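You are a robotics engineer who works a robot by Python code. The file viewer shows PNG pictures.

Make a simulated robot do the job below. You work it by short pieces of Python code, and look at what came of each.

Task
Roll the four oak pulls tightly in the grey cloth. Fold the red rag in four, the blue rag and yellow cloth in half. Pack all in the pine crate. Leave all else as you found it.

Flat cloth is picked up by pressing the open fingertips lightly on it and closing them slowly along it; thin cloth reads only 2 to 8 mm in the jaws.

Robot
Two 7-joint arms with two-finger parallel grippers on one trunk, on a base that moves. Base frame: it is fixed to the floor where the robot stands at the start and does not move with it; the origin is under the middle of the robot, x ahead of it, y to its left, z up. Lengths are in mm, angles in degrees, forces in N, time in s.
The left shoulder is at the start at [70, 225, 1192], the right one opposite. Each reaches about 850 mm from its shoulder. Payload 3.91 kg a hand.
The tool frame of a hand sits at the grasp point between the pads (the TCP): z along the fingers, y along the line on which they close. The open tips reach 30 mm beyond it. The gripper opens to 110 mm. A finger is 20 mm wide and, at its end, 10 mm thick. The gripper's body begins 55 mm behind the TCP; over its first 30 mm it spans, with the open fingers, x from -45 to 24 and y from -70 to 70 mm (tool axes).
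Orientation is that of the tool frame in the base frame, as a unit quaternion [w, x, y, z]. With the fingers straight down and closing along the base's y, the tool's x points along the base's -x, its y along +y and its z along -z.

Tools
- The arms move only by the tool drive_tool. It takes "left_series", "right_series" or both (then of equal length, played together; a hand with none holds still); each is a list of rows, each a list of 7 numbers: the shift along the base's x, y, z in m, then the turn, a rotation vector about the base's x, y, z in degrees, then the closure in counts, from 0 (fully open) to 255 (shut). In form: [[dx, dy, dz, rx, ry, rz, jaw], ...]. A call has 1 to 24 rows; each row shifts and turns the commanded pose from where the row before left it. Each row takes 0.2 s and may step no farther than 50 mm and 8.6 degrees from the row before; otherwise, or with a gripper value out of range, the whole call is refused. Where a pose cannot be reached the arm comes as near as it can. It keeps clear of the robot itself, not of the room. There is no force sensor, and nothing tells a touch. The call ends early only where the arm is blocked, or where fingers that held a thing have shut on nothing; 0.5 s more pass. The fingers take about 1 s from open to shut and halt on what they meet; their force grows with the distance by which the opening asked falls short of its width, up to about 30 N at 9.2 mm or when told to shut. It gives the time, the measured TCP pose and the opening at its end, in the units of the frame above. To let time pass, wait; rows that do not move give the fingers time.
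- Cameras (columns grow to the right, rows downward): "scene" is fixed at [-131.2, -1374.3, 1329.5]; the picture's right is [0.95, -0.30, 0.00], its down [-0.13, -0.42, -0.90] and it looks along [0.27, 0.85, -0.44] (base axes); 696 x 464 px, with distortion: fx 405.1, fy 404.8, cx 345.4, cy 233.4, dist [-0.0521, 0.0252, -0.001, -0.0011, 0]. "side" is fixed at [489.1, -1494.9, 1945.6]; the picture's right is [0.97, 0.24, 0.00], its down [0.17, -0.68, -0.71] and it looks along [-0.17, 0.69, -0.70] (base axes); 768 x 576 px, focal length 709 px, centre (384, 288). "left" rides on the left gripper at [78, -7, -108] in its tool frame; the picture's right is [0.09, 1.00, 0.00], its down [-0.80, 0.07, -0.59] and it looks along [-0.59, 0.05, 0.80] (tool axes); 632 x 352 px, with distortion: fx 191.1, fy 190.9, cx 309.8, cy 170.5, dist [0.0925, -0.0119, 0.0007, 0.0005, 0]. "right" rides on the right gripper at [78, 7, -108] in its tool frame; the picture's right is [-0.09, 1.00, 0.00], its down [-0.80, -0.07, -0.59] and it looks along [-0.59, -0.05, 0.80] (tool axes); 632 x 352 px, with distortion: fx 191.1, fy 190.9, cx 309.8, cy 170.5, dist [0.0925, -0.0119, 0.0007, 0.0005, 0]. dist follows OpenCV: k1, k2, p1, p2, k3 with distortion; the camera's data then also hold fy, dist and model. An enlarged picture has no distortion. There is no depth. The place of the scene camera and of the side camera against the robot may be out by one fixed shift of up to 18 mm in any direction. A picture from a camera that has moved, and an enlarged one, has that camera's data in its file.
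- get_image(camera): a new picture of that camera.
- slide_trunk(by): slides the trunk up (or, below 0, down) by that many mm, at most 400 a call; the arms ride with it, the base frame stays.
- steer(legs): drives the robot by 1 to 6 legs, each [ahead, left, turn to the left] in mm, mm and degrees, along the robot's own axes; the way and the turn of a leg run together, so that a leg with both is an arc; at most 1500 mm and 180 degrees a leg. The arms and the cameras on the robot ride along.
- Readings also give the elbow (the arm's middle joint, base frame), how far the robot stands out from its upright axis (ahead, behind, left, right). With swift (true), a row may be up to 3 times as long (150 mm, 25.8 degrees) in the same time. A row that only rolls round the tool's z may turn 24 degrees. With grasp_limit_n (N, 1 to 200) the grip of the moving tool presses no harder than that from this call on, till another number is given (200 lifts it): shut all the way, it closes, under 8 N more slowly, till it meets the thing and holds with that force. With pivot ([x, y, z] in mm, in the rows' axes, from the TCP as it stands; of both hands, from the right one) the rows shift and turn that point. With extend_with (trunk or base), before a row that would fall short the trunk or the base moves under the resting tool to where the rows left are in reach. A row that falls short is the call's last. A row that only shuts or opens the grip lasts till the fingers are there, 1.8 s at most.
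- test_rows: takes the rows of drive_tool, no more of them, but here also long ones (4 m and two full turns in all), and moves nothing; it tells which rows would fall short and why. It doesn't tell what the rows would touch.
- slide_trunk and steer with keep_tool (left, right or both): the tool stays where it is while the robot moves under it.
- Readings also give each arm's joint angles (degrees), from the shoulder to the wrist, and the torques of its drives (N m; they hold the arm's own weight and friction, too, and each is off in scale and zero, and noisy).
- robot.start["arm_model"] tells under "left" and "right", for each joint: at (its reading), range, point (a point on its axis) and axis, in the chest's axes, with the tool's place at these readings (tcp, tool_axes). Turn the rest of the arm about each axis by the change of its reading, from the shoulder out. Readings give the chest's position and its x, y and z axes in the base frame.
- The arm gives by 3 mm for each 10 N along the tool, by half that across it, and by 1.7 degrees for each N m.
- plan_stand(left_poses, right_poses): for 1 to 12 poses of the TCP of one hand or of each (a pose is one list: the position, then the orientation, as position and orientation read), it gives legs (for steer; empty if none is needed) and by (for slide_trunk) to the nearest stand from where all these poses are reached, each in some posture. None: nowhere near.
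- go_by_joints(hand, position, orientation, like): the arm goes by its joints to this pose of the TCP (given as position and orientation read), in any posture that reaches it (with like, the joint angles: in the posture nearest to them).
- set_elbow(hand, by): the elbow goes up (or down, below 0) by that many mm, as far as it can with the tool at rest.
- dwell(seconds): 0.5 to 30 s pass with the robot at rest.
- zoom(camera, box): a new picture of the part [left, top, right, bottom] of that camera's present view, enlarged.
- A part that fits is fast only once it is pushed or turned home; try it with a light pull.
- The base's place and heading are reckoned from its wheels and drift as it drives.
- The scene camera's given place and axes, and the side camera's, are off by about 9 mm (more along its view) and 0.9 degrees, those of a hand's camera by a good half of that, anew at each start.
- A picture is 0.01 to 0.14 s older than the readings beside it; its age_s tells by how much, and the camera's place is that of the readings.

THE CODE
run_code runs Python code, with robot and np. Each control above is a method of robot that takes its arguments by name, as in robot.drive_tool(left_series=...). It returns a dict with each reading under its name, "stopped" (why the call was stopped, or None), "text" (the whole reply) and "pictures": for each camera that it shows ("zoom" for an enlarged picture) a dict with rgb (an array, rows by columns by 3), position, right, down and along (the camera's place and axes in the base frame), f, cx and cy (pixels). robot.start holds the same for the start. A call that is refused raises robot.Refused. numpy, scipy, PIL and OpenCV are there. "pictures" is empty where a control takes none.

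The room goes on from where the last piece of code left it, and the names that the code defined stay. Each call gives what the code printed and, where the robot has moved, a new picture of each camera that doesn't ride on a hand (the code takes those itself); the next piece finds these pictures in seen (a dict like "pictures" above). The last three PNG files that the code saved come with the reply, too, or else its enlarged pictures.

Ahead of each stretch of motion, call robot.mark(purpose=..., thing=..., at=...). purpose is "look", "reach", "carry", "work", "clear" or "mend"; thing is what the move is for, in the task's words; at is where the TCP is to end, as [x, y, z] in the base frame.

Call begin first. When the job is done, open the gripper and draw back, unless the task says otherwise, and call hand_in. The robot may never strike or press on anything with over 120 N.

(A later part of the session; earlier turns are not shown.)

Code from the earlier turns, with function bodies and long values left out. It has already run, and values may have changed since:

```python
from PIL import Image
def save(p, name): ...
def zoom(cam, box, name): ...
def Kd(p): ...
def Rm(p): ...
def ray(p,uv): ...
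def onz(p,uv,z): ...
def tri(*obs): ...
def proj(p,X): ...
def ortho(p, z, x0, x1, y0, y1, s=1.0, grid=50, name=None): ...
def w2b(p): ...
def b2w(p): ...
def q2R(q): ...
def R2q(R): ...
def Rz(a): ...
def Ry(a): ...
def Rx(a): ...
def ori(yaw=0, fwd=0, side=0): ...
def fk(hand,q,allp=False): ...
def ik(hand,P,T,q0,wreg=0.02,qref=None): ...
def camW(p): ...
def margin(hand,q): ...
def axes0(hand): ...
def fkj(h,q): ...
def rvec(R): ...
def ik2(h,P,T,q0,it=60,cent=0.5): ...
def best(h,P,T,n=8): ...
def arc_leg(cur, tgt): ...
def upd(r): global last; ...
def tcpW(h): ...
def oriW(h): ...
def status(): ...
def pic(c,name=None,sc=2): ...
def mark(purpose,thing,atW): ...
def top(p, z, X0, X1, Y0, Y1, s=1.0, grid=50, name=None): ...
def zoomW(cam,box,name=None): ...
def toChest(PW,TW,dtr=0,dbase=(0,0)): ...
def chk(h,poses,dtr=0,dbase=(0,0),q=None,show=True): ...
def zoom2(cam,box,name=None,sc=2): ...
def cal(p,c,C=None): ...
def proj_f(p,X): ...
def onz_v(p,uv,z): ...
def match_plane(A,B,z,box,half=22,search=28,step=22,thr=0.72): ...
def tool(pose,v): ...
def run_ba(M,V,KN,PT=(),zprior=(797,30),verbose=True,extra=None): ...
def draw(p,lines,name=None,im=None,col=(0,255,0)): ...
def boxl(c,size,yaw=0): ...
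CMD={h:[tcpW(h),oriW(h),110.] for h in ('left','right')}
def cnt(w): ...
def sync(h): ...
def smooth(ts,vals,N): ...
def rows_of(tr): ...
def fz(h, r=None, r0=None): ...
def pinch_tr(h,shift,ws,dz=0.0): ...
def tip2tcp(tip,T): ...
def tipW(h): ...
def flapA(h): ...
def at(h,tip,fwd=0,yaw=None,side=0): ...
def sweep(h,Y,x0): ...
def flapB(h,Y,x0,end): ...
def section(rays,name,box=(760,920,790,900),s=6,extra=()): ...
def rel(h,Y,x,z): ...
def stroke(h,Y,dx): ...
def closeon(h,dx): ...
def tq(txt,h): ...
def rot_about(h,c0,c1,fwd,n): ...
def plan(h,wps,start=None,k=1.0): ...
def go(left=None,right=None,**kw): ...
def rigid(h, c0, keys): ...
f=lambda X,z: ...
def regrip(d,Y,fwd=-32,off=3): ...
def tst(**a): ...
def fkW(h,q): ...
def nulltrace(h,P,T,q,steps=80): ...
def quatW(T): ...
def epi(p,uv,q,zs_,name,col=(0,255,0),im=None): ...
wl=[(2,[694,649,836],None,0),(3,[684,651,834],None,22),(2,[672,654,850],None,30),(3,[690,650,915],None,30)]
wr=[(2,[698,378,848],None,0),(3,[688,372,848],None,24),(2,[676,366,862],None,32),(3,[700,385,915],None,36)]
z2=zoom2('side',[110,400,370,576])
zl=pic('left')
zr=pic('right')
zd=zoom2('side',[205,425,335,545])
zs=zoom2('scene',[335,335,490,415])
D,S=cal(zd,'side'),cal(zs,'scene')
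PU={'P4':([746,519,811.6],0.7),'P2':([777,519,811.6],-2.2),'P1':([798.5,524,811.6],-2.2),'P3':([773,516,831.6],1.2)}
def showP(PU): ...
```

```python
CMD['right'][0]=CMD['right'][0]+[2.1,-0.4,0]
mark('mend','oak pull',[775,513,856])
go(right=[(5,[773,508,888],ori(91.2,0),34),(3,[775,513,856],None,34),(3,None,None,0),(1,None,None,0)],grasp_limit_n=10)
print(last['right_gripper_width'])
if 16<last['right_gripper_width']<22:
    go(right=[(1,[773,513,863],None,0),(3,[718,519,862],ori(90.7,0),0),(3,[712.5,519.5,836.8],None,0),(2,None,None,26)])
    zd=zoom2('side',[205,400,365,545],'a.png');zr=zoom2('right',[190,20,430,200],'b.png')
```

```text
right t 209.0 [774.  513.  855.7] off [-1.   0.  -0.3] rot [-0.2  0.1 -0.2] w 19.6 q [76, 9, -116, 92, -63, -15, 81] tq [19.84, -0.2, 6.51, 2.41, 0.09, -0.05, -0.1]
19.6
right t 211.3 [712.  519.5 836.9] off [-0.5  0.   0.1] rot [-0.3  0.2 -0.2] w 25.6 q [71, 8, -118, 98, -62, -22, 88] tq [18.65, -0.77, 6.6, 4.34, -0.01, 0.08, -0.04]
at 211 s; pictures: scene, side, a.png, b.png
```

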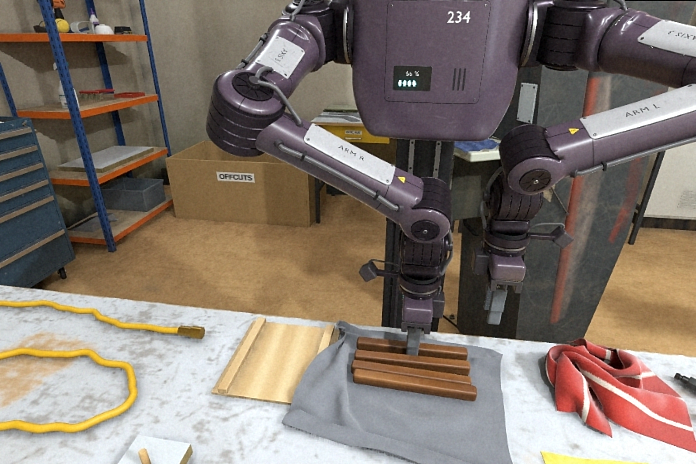

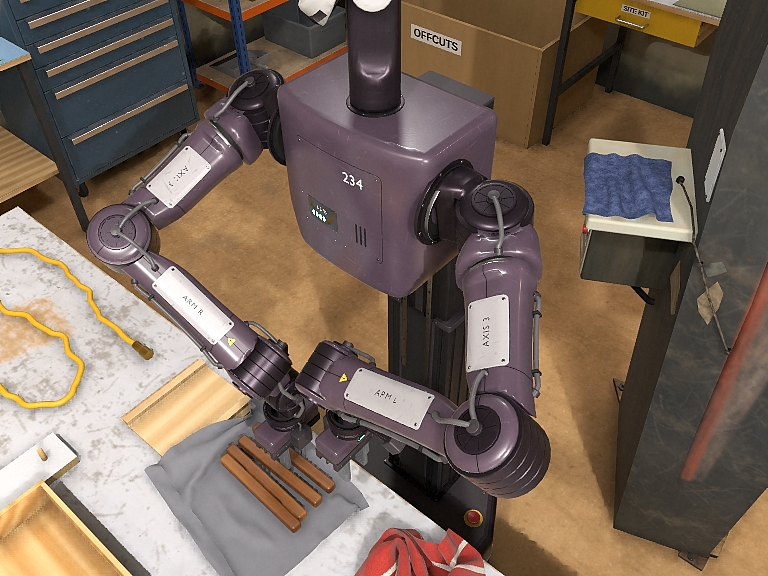

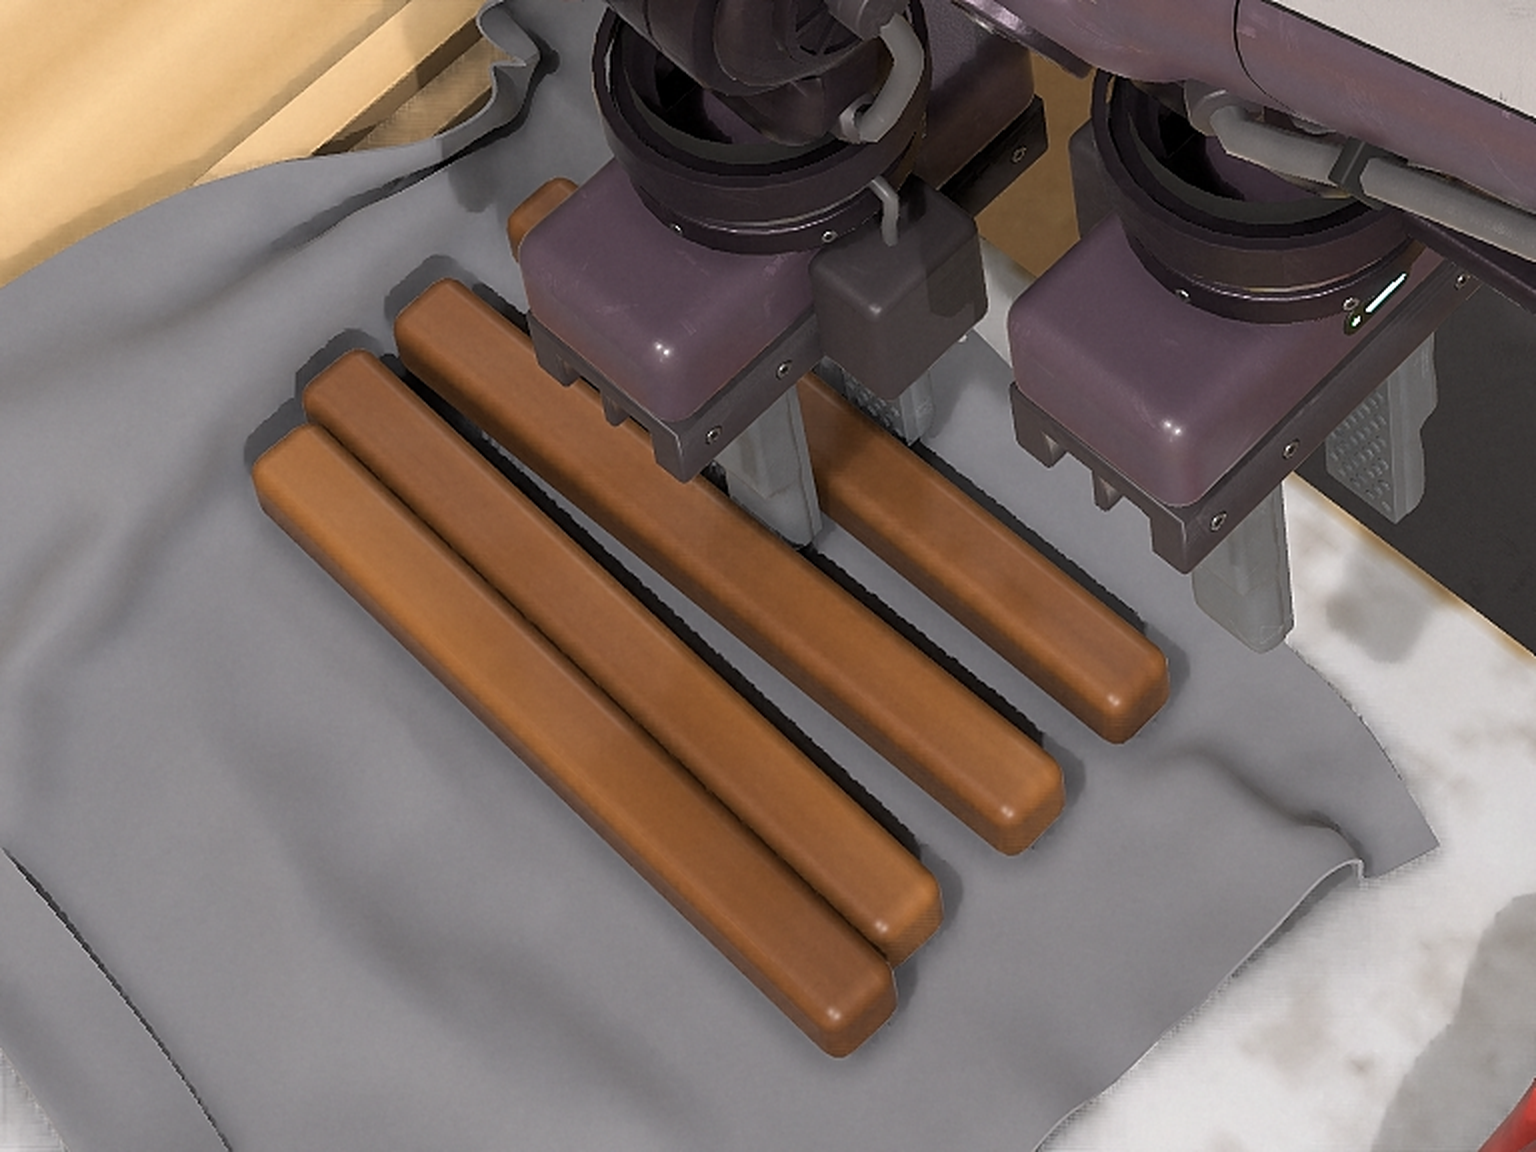

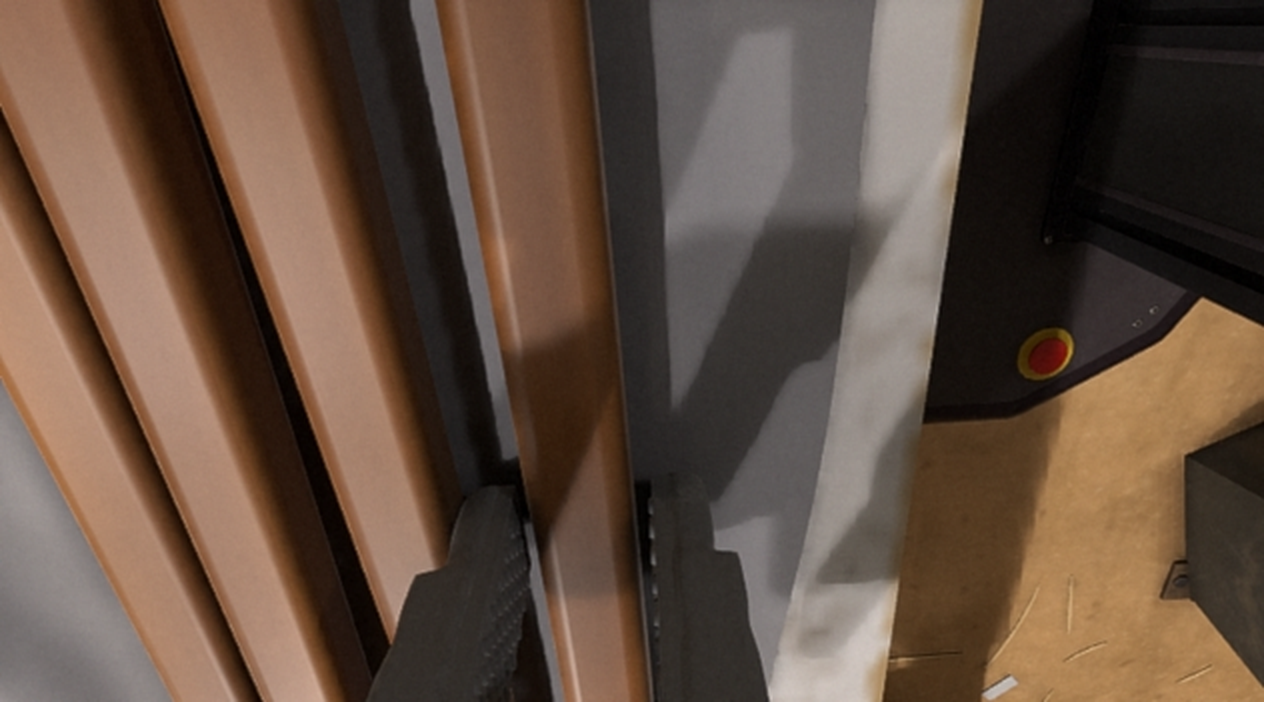

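```python
wr=[(2,[713,521,860],None,27),(3,[727.6,530,862],ori(90,0),60),(3,[727.6,530,836],None,60)]
print(tst(right=wr))
go(right=wr)
zr=zoom2('right',[190,20,430,200],'b.png')
if abs(tcpW('right')[2]-836)<1.5:
    go(right=pinch_tr('right',[0,0,0],[52,44,36,0,0]),grasp_limit_n=12)
zd=zoom2('side',[205,400,365,545],'a.png')
```

```text
every row is in reach
right t 213.2 [727.4 530.4 835.8] off [-0.2  0.4 -0.2] rot [ 0.1  0.2 -0. ] w 59.6 q [72, 6, -118, 94, -62, -20, 87] tq [18.35, -0.5, 6.19, 3.62, 0.07, -0.03, -0.11]
right t 220.7 [727.1 529.9 835.7] off [-0.5 -0.1 -0.3] rot [-0.1  0.2 -0. ] w 39.2 q [72, 6, -118, 94, -62, -20, 87] tq [18.6, -1.07, 6.85, 3.8, -0.01, 0.07, -0.04]
at 222 s; pictures: scene, side, b.png, a.png
```

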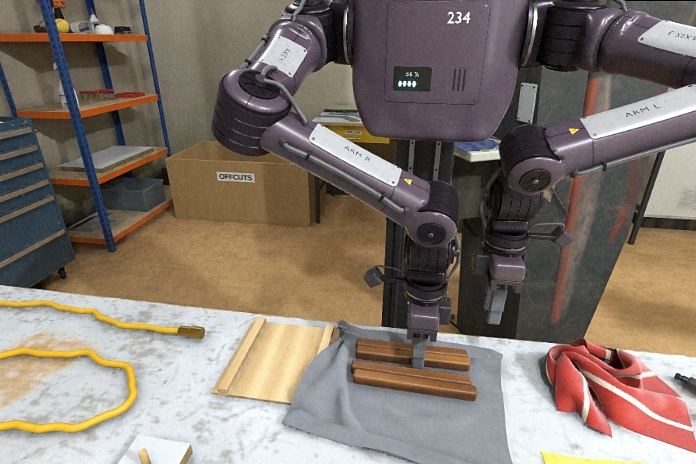

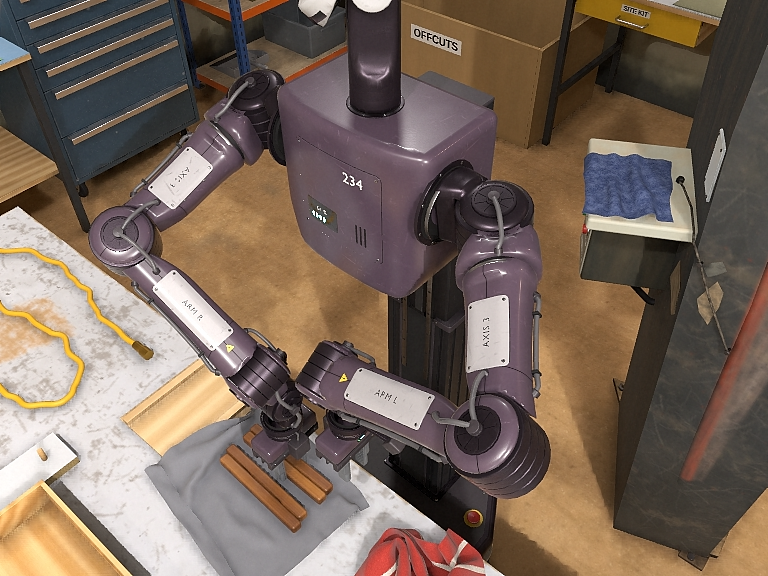

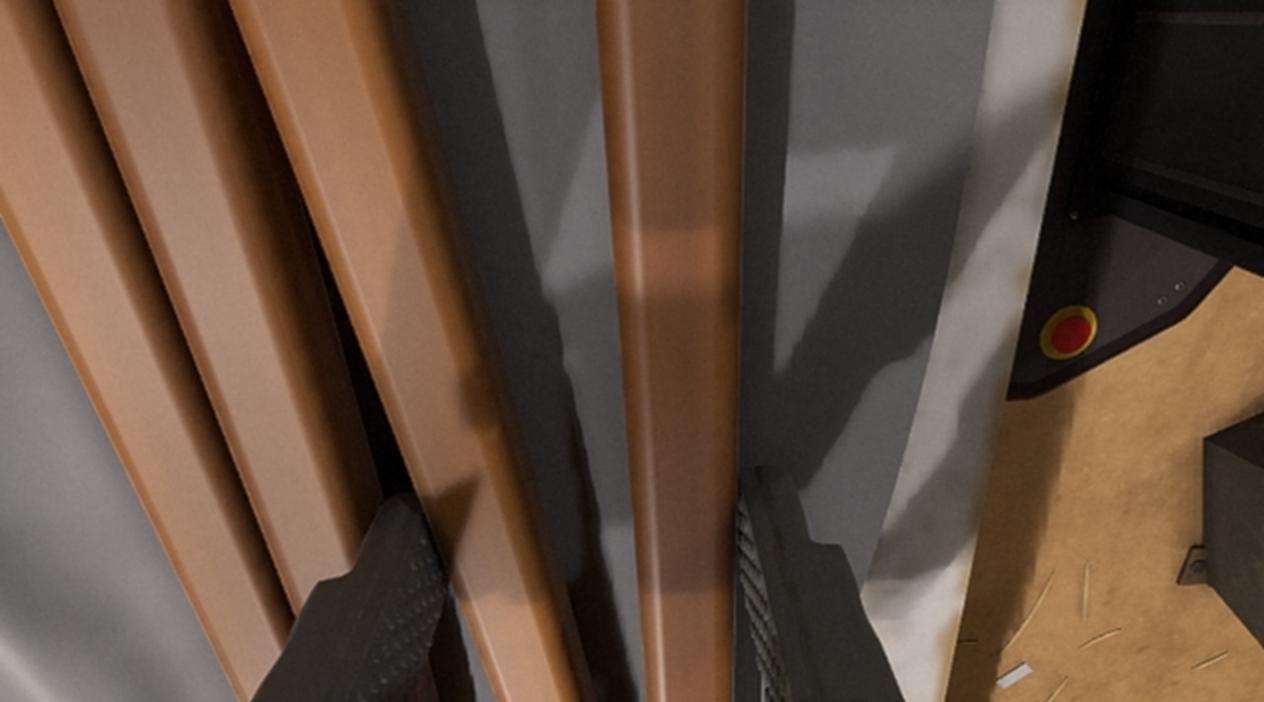

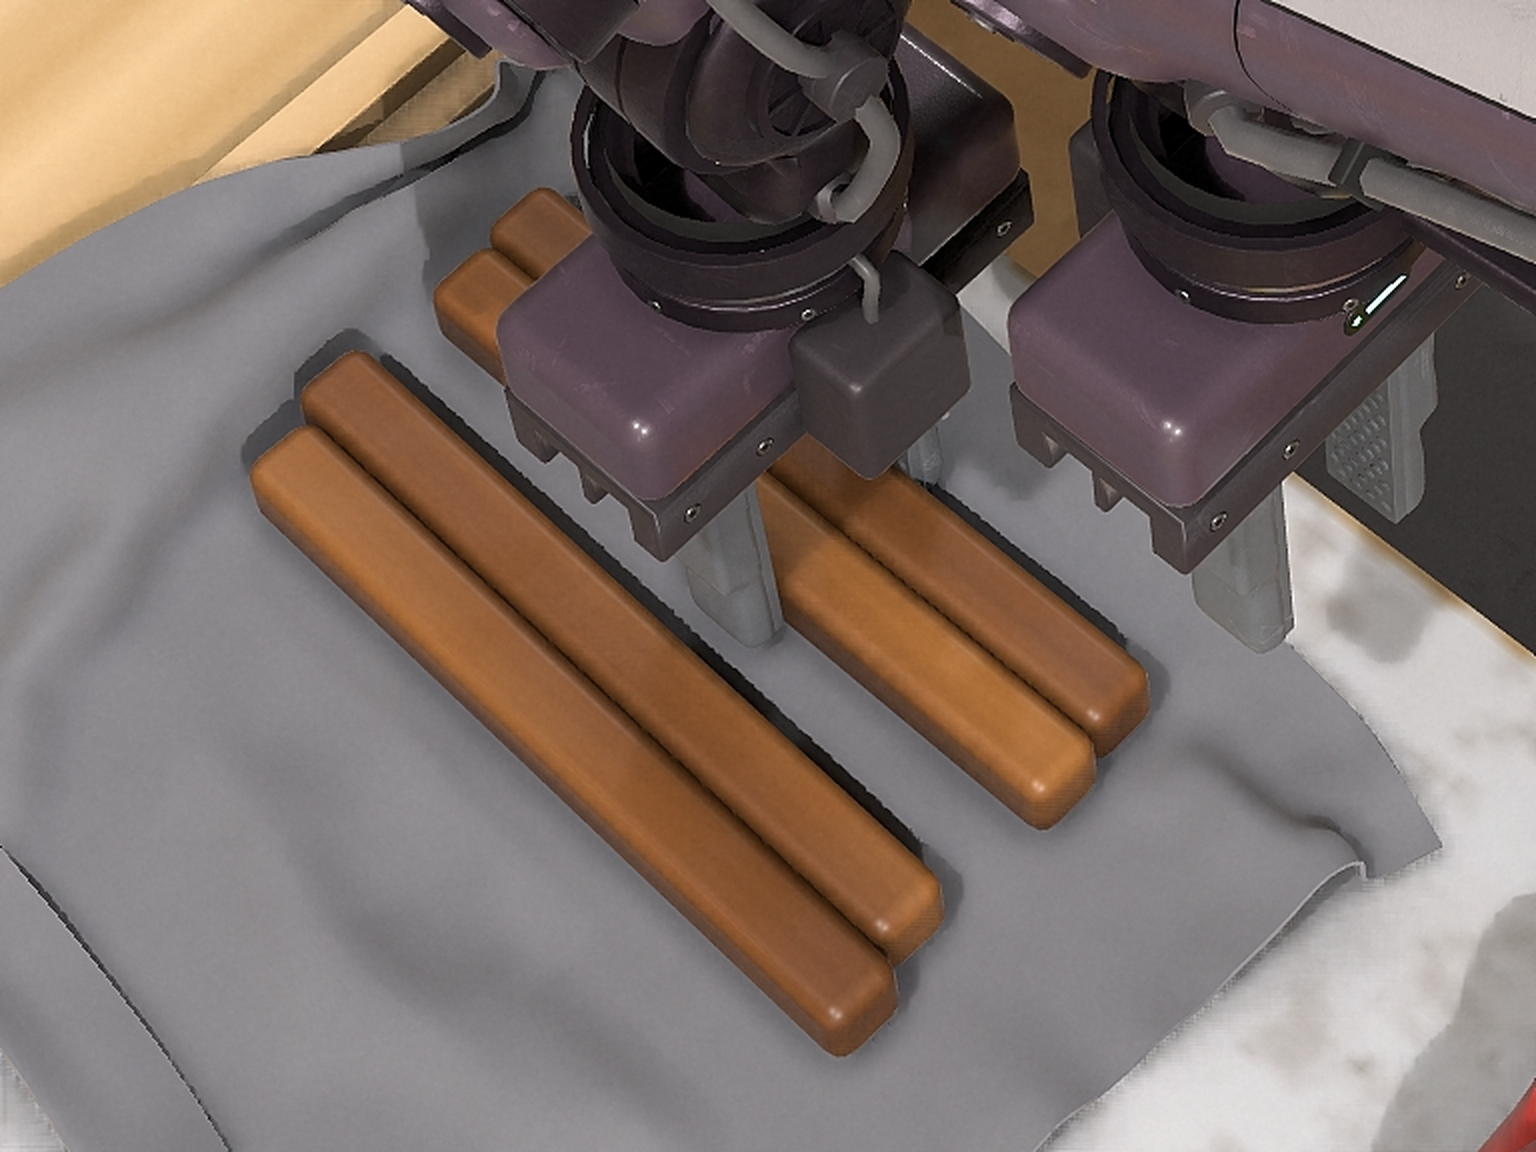

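```python
mark('mend','oak pulls',[848,513,836])
go(right=[(2,[731,529,864],None,0),(4,[840,514,866],ori(85.5,0),0),(3,[848,513,836.3],None,0),(2,None,None,46),(2,[846,513,862],None,48),(3,[790,520,862],ori(88.2,0),50),(3,[788.7,520,836],None,50),(2,[788.7,520,835.9],None,0)])
go(right=[(1,None,None,0)])
zd=zoom2('side',[175,400,335,555],'a.png');zs=zoom2('scene',[320,330,500,440],'b.png')
```

```text
right t 241.9 [788.3 520.3 835.7] off [-0.4  0.3 -0.2] rot [-0.1  0.3 -0.2] w 39.2 q [74, 7, -117, 86, -60, -14, 81] tq [20.94, -0.91, 6.79, 2.68, 0.06, 0.07, -0.07]
right t 242.6 [788.3 520.3 835.7] off [-0.4  0.3 -0.2] rot [-0.1  0.3 -0.2] w 39.2 q [74, 7, -117, 86, -60, -14, 81] tq [20.74, -0.98, 6.93, 2.71, 0.01, 0.08, -0.05]
at 245 s; pictures: scene, side, a.png, b.png
```

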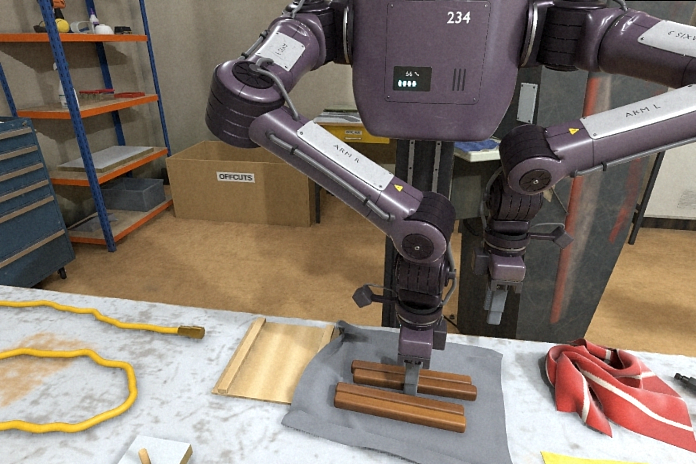

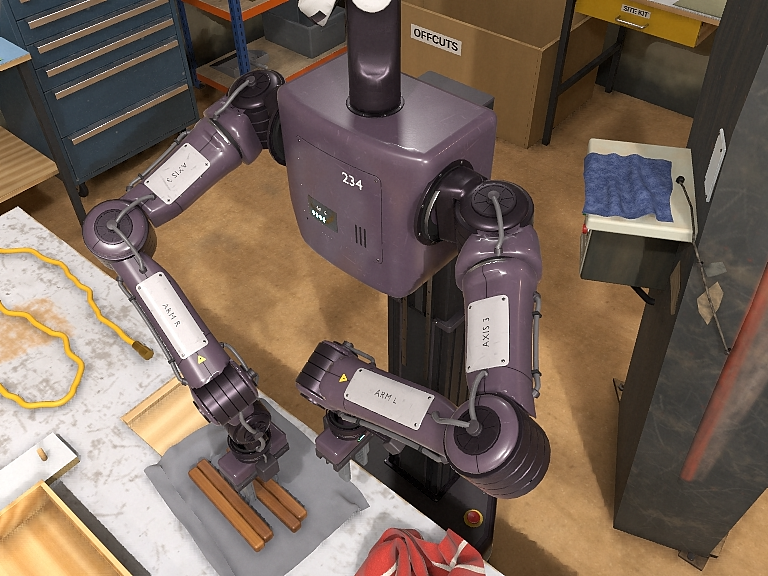

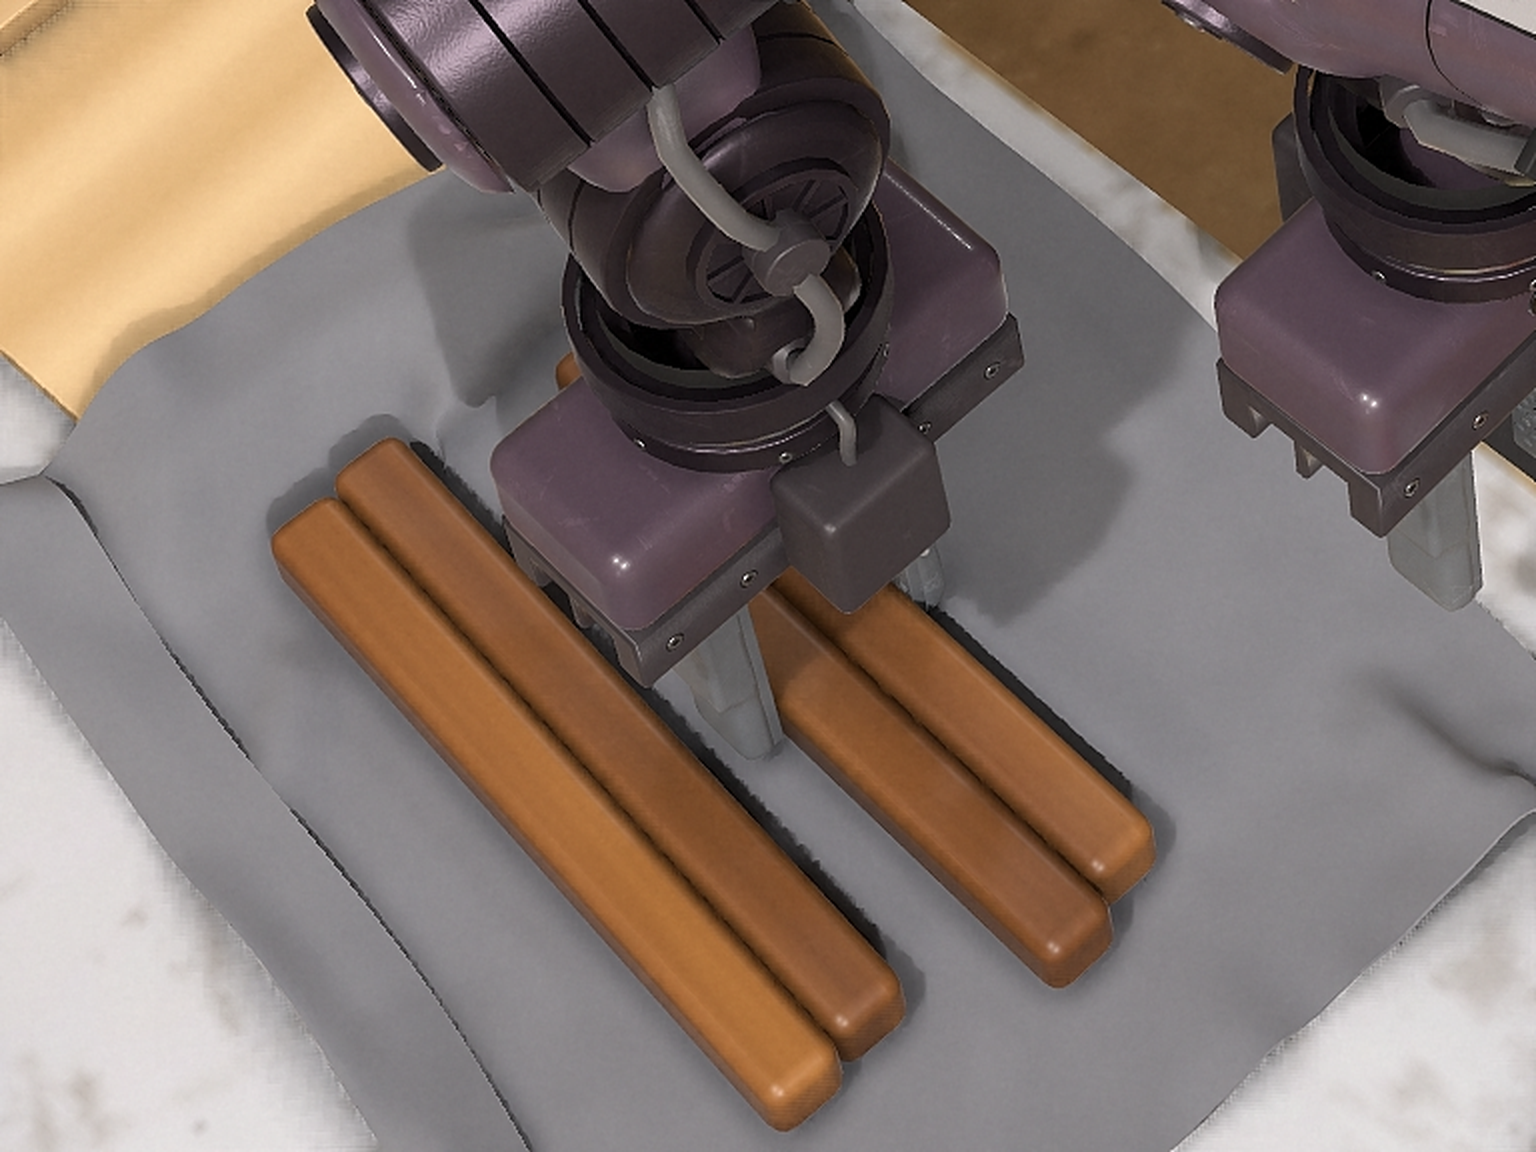

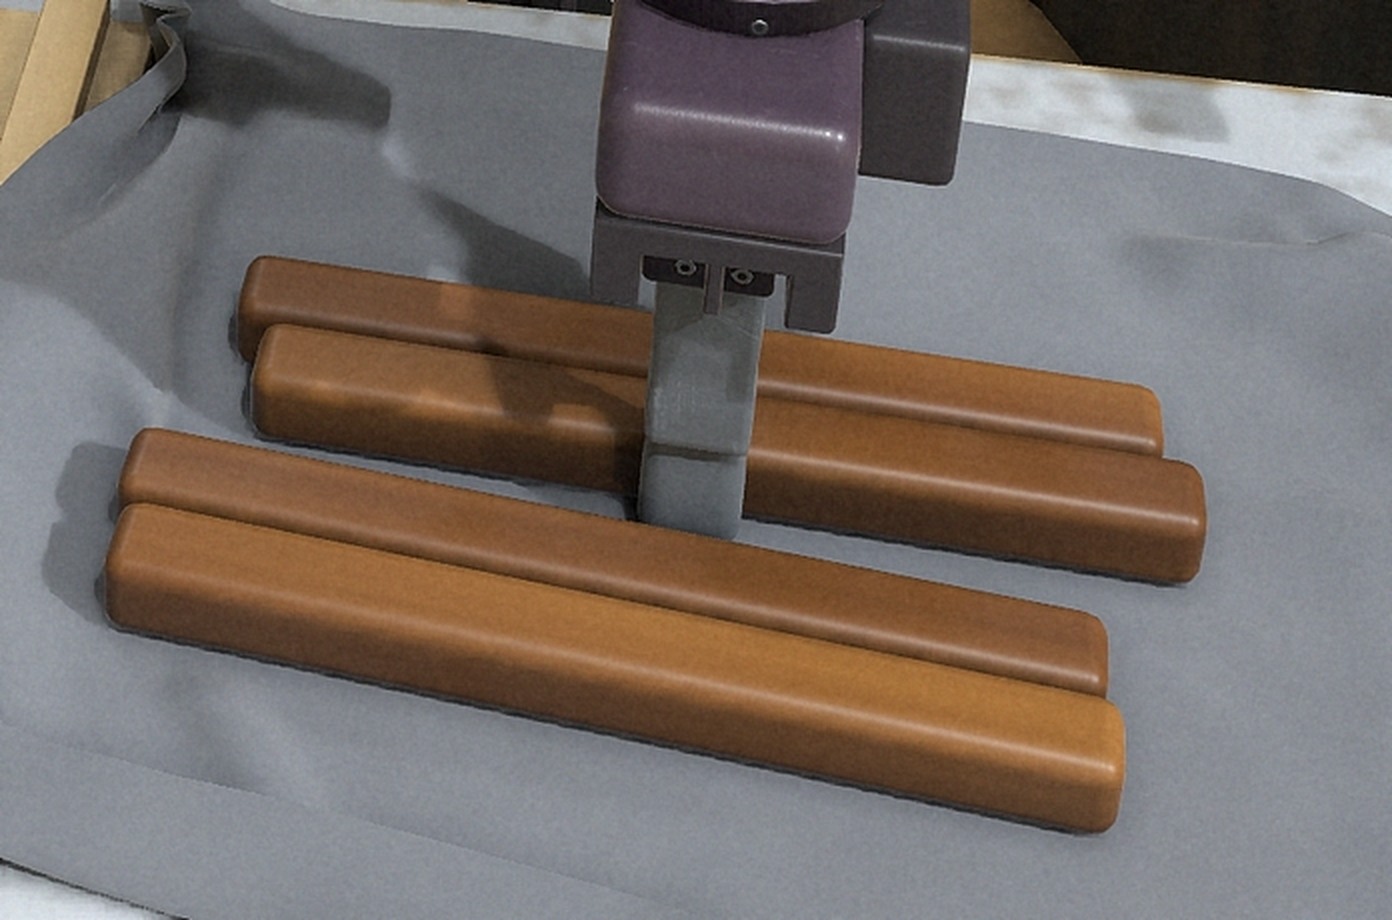

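```python
mark('mend','oak pulls',[847.3,502,856.3])
go(right=[(2,[790,519,862],None,0),(3,[843,503,863],ori(85.5,0),0),(2,[847.3,502,856.4],None,0),(1,[847.3,502,856.2],None,48)])
wr=[(2,[848,500,886],None,48),(4,[905,422,885],ori(83,0),42)]
wl=[(6,[930,588,885],ori(-97,0),42)]
print(tst(left=wl,right=wr))
mark('reach','grey cloth',[905,422,885])
go(left=wl,right=wr,grasp_limit_n=200)
zl=zoom2('left',[170,20,450,200],'a.png');zr=zoom2('right',[170,20,450,200],'b.png')
z2=zoom2('side',[110,400,370,576]);z1=zoom2('scene',[270,310,540,464],'c.png')
```

```text
right t 247.9 [847.2 502.5 855.9] off [-0.1  0.5 -0.3] rot [-0.2  0.2 -0.1] w 47.2 q [77, 9, -114, 80, -62, -8, 76] tq [22.66, -0.73, 6.76, 1.55, 0.01, 0.09, -0.04]
every row is in reach
left t 250.2 [930.4 586.7 884.6] off [ 0.4 -1.3 -0.4] rot [ 0.1 -0.1  0.2] w 42.0 q [81, 15, -112, 71, -64, -1, 52] tq [18.5, 0.54, 8.9, 0.88, 0.04, -0.16, 0.08]
right t 250.2 [904.6 421.6 884.6] off [-0.4 -0.4 -0.4] rot [ 0.1 -0.1 -0.1] w 41.2 q [82, 19, -115, 80, -62, -3, 68] tq [23.71, -0.01, 6.7, 0.13, -0.04, -0.01, -0.02]
at 250 s; pictures: scene, side, a.png, b.png, c.png
```

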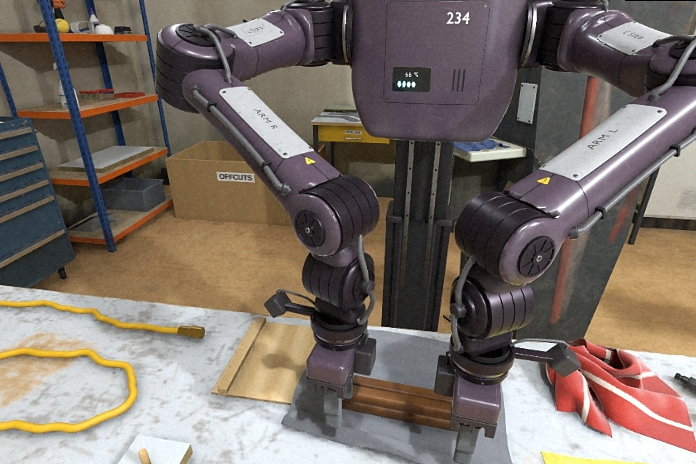

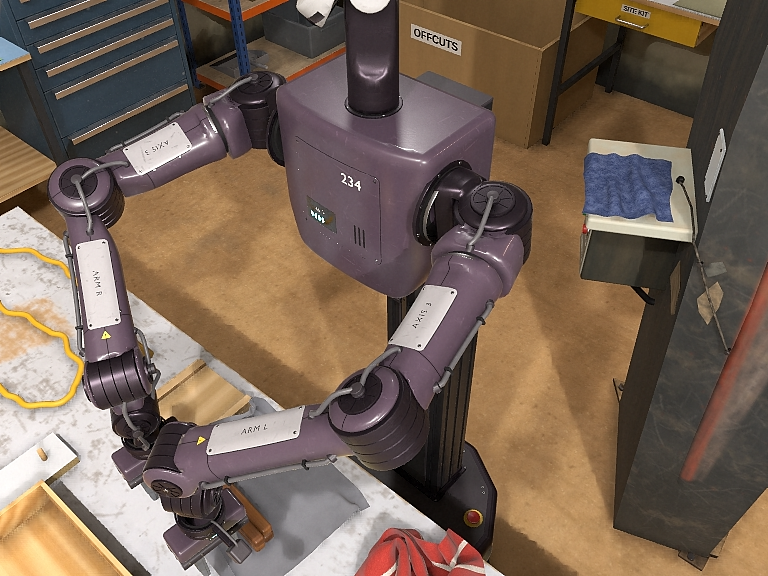

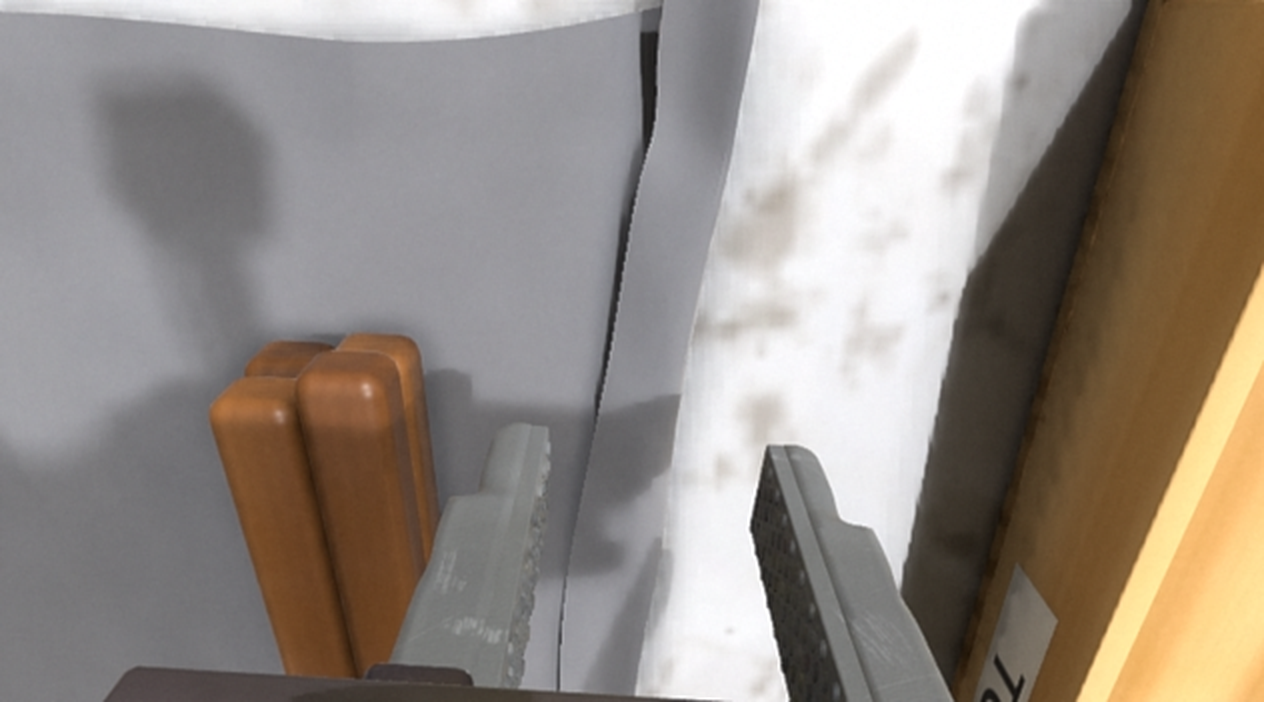

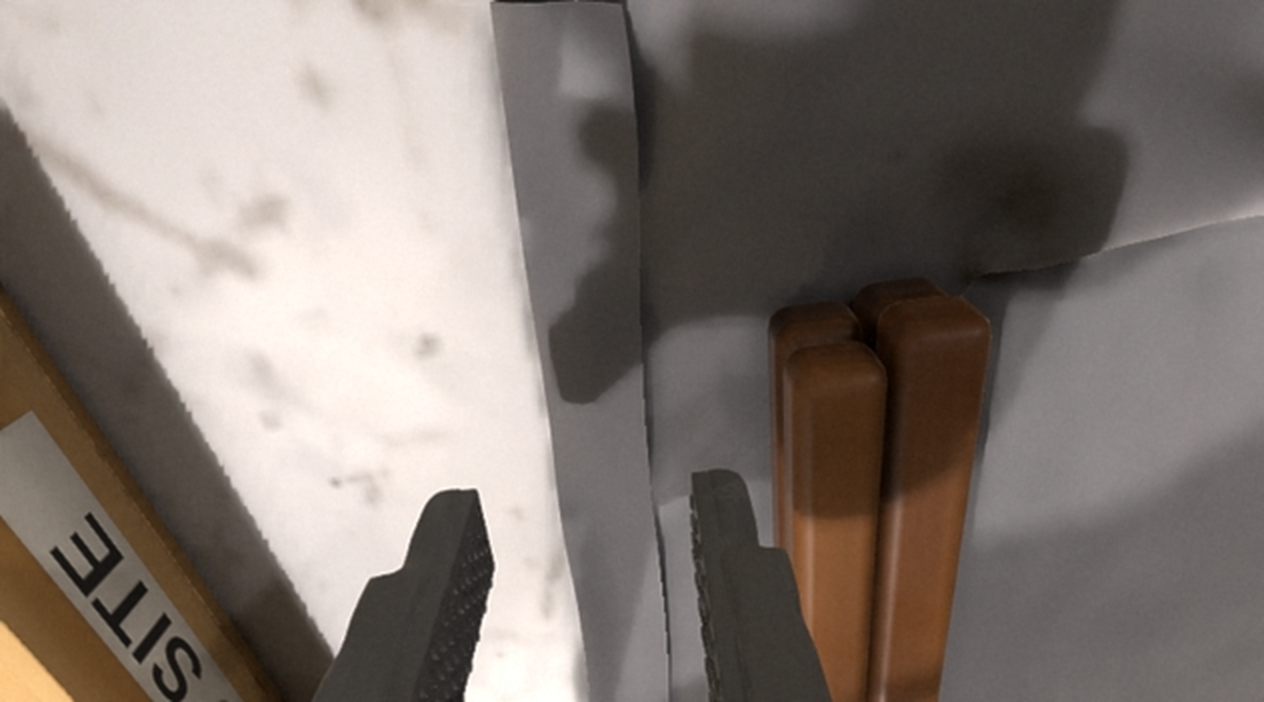

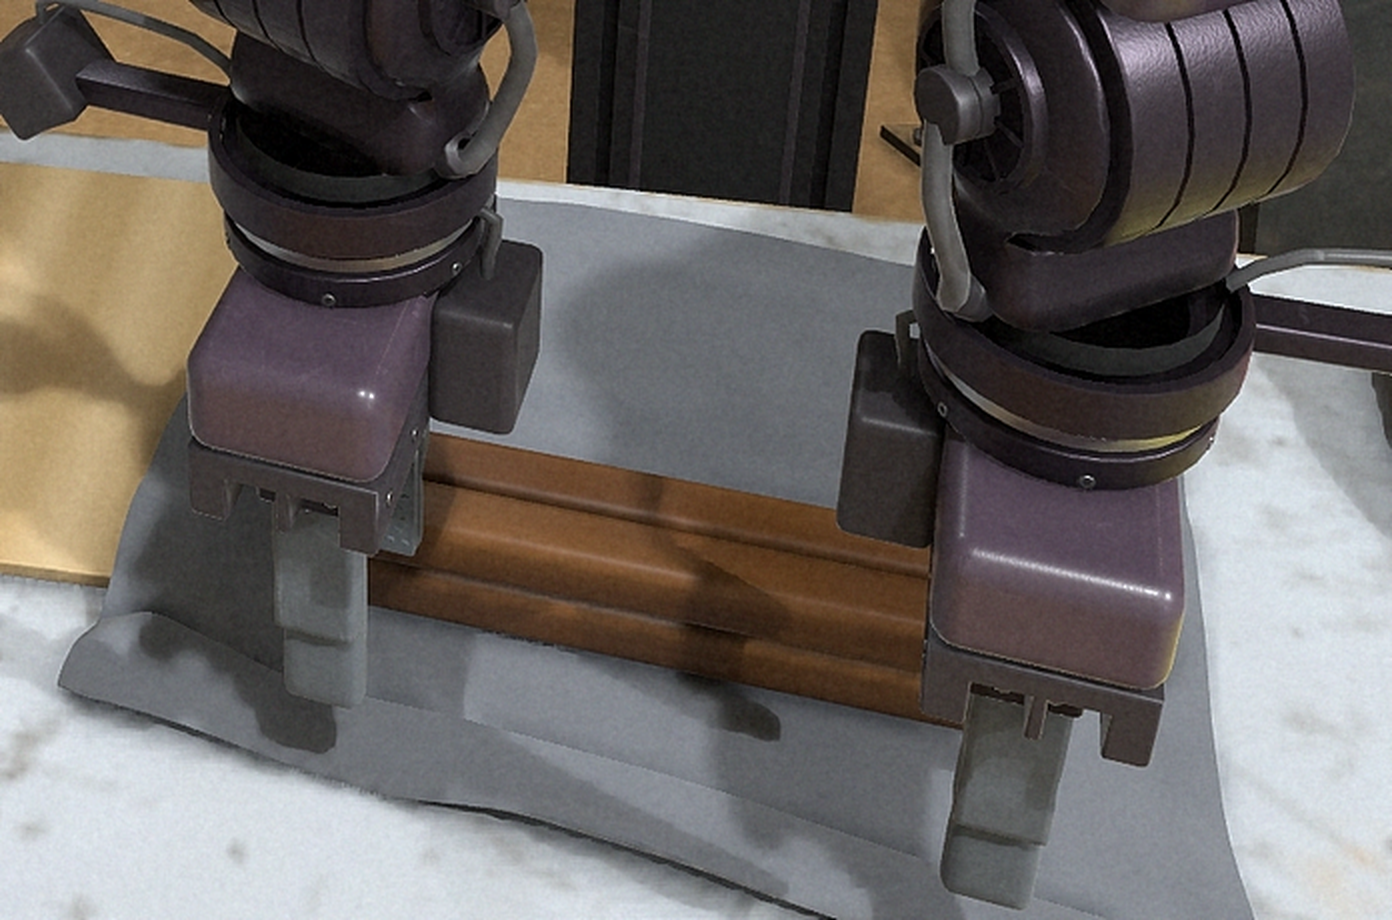

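```python
L,R_=cal(zl,'left'),cal(zr,'right')
print('L edge');[print(np.round(onz(L,uv,804),1)) for uv in [(657,100),(628,260),(600,410),(580,510),(565,600),(560,680)]]
print('L fold');[print(np.round(onz(L,uv,804),1)) for uv in [(742,100),(708,260),(681,410),(668,510),(652,600),(638,680)]]
print('R edge');[print(np.round(onz(R_,uv,804),1)) for uv in [(636,130),(641,300),(648,440),(660,530),(667,640)]]
print('R fold');[print(np.round(onz(R_,uv,804),1)) for uv in [(507,130),(532,300),(550,440),(565,530),(582,640)]]
```

```text
L edge
[934.7 647.  804. ]
[927.6 615.4 804. ]
[919.  578.2 804. ]
[911.7 547.8 804. ]
[904.7 515.3 804. ]
[900.3 481.  804. ]
L fold
[952.4 646.5 804. ]
[946.2 614.9 804. ]
[940.3 577.6 804. ]
[936.8 547.  804. ]
[931.8 514.4 804. ]
[926.6 480.1 804. ]
R edge
[882.1 360.  804. ]
[888.  394.5 804. ]
[893.2 430.3 804. ]
[895.2 458.6 804. ]
[900.6 499.5 804. ]
R fold
[908.7 354.5 804. ]
[913.2 389.2 804. ]
[918.6 425.  804. ]
[921.8 453.  804. ]
[926.9 493.9 804. ]
at 250 s; pictures: none, as the robot has not moved
```

```python
print([ (w,cnt(w)) for w in (0,0.4,1,2,110)])
nl=np.array([np.cos(np.radians(-9)),np.sin(np.radians(-9)),0]);nr=np.array([np.cos(np.radians(-7)),np.sin(np.radians(-7)),0])
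mark('reach','grey cloth',[933.5,585,832])
go(left=[(2,[933.3,586,848],ori(-99,0),33),(2,[933.3,586,832.5],None,33)],right=[(2,[910,421.5,848],None,42.5),(2,[910,421.5,832.5],None,42.5)])
zl=zoom2('left',[200,40,420,200],'a.png');zr=zoom2('right',[190,40,410,200],'b.png')
```

```text
[(0, 255.0), (0.4, 254.07272727272726), (1, 252.6818181818182), (2, 250.36363636363637), (110, 0.0)]
left t 251.5 [933.9 585.  832.2] off [ 0.6 -1.  -0.3] rot [0.1 0.1 0.1] w 32.8 q [75, 10, -115, 61, -59, -1, 46] tq [18.56, 0.22, 7.22, -0.32, 0.11, -0.06, 0.0]
right t 251.5 [909.6 421.9 831.8] off [-0.4  0.4 -0.7] rot [-0.   0.  -0.1] w 41.2 q [76, 16, -117, 70, -57, -3, 64] tq [24.83, 0.33, 6.12, 0.71, -0.09, 0.09, -0.05]
at 251 s; pictures: scene, side, a.png, b.png
```

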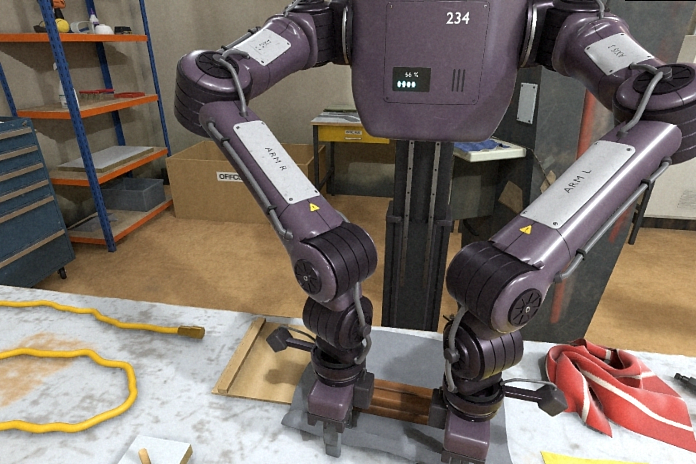

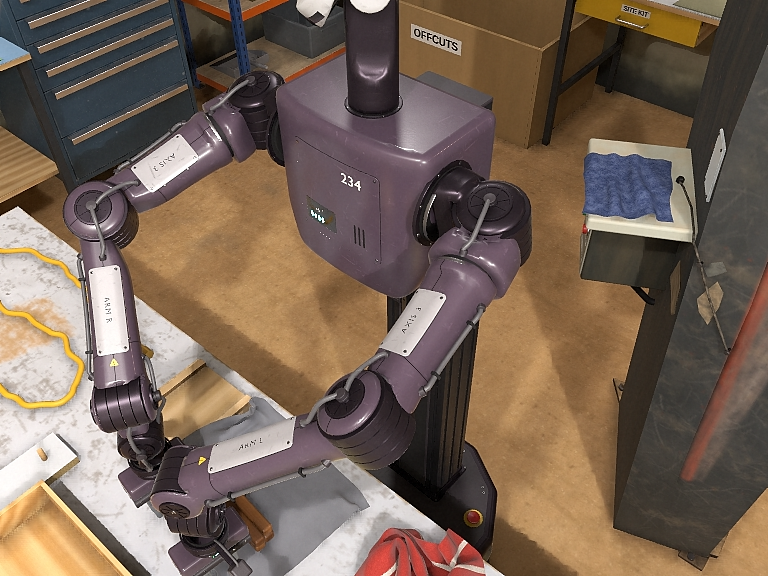

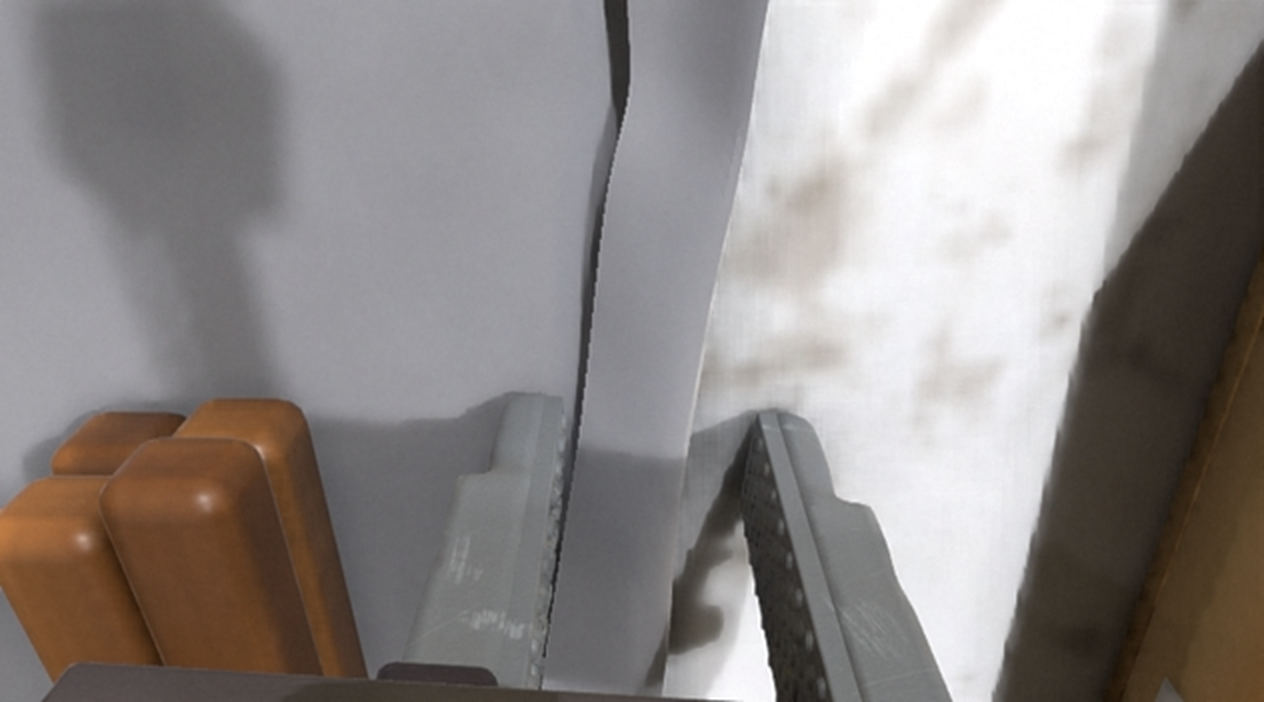

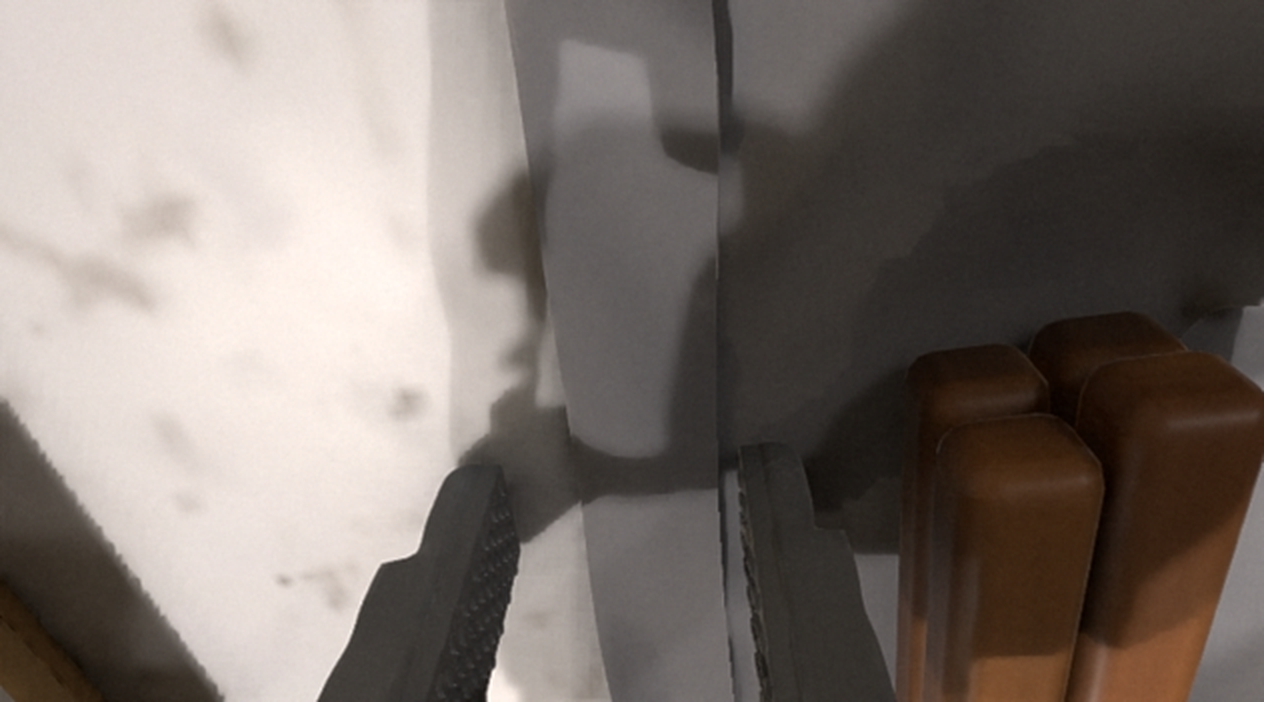

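```python
go(left=pinch_tr('left',15*nl,[27,21,15,9,0.4,0.4]),right=pinch_tr('right',19.5*nr,[34,26,18,10,0.4,0.4],dz=0.3))
zl=zoom2('left',[200,0,420,200],'a.png');zr=zoom2('right',[190,0,410,200],'b.png')
z1=zoom2('scene',[270,340,520,464],'c.png')
```

```text
left t 252.9 [948.6 582.6 833.7] off [ 0.5 -1.   1.2] rot [0.2 0.  0.1] w 2.8 q [75, 7, -115, 56, -60, 2, 44] tq [18.16, -0.98, 6.32, -1.14, 0.05, -0.19, 0.03]
right t 252.9 [929.3 420.1 833.1] off [-0.1  1.   0.3] rot [ 0.1 -0.1 -0.1] w 2.4 q [76, 14, -117, 65, -57, 0, 61] tq [23.38, -0.18, 5.28, -0.25, 0.05, -0.16, -0.02]
at 253 s; pictures: scene, side, a.png, b.png, c.png
```

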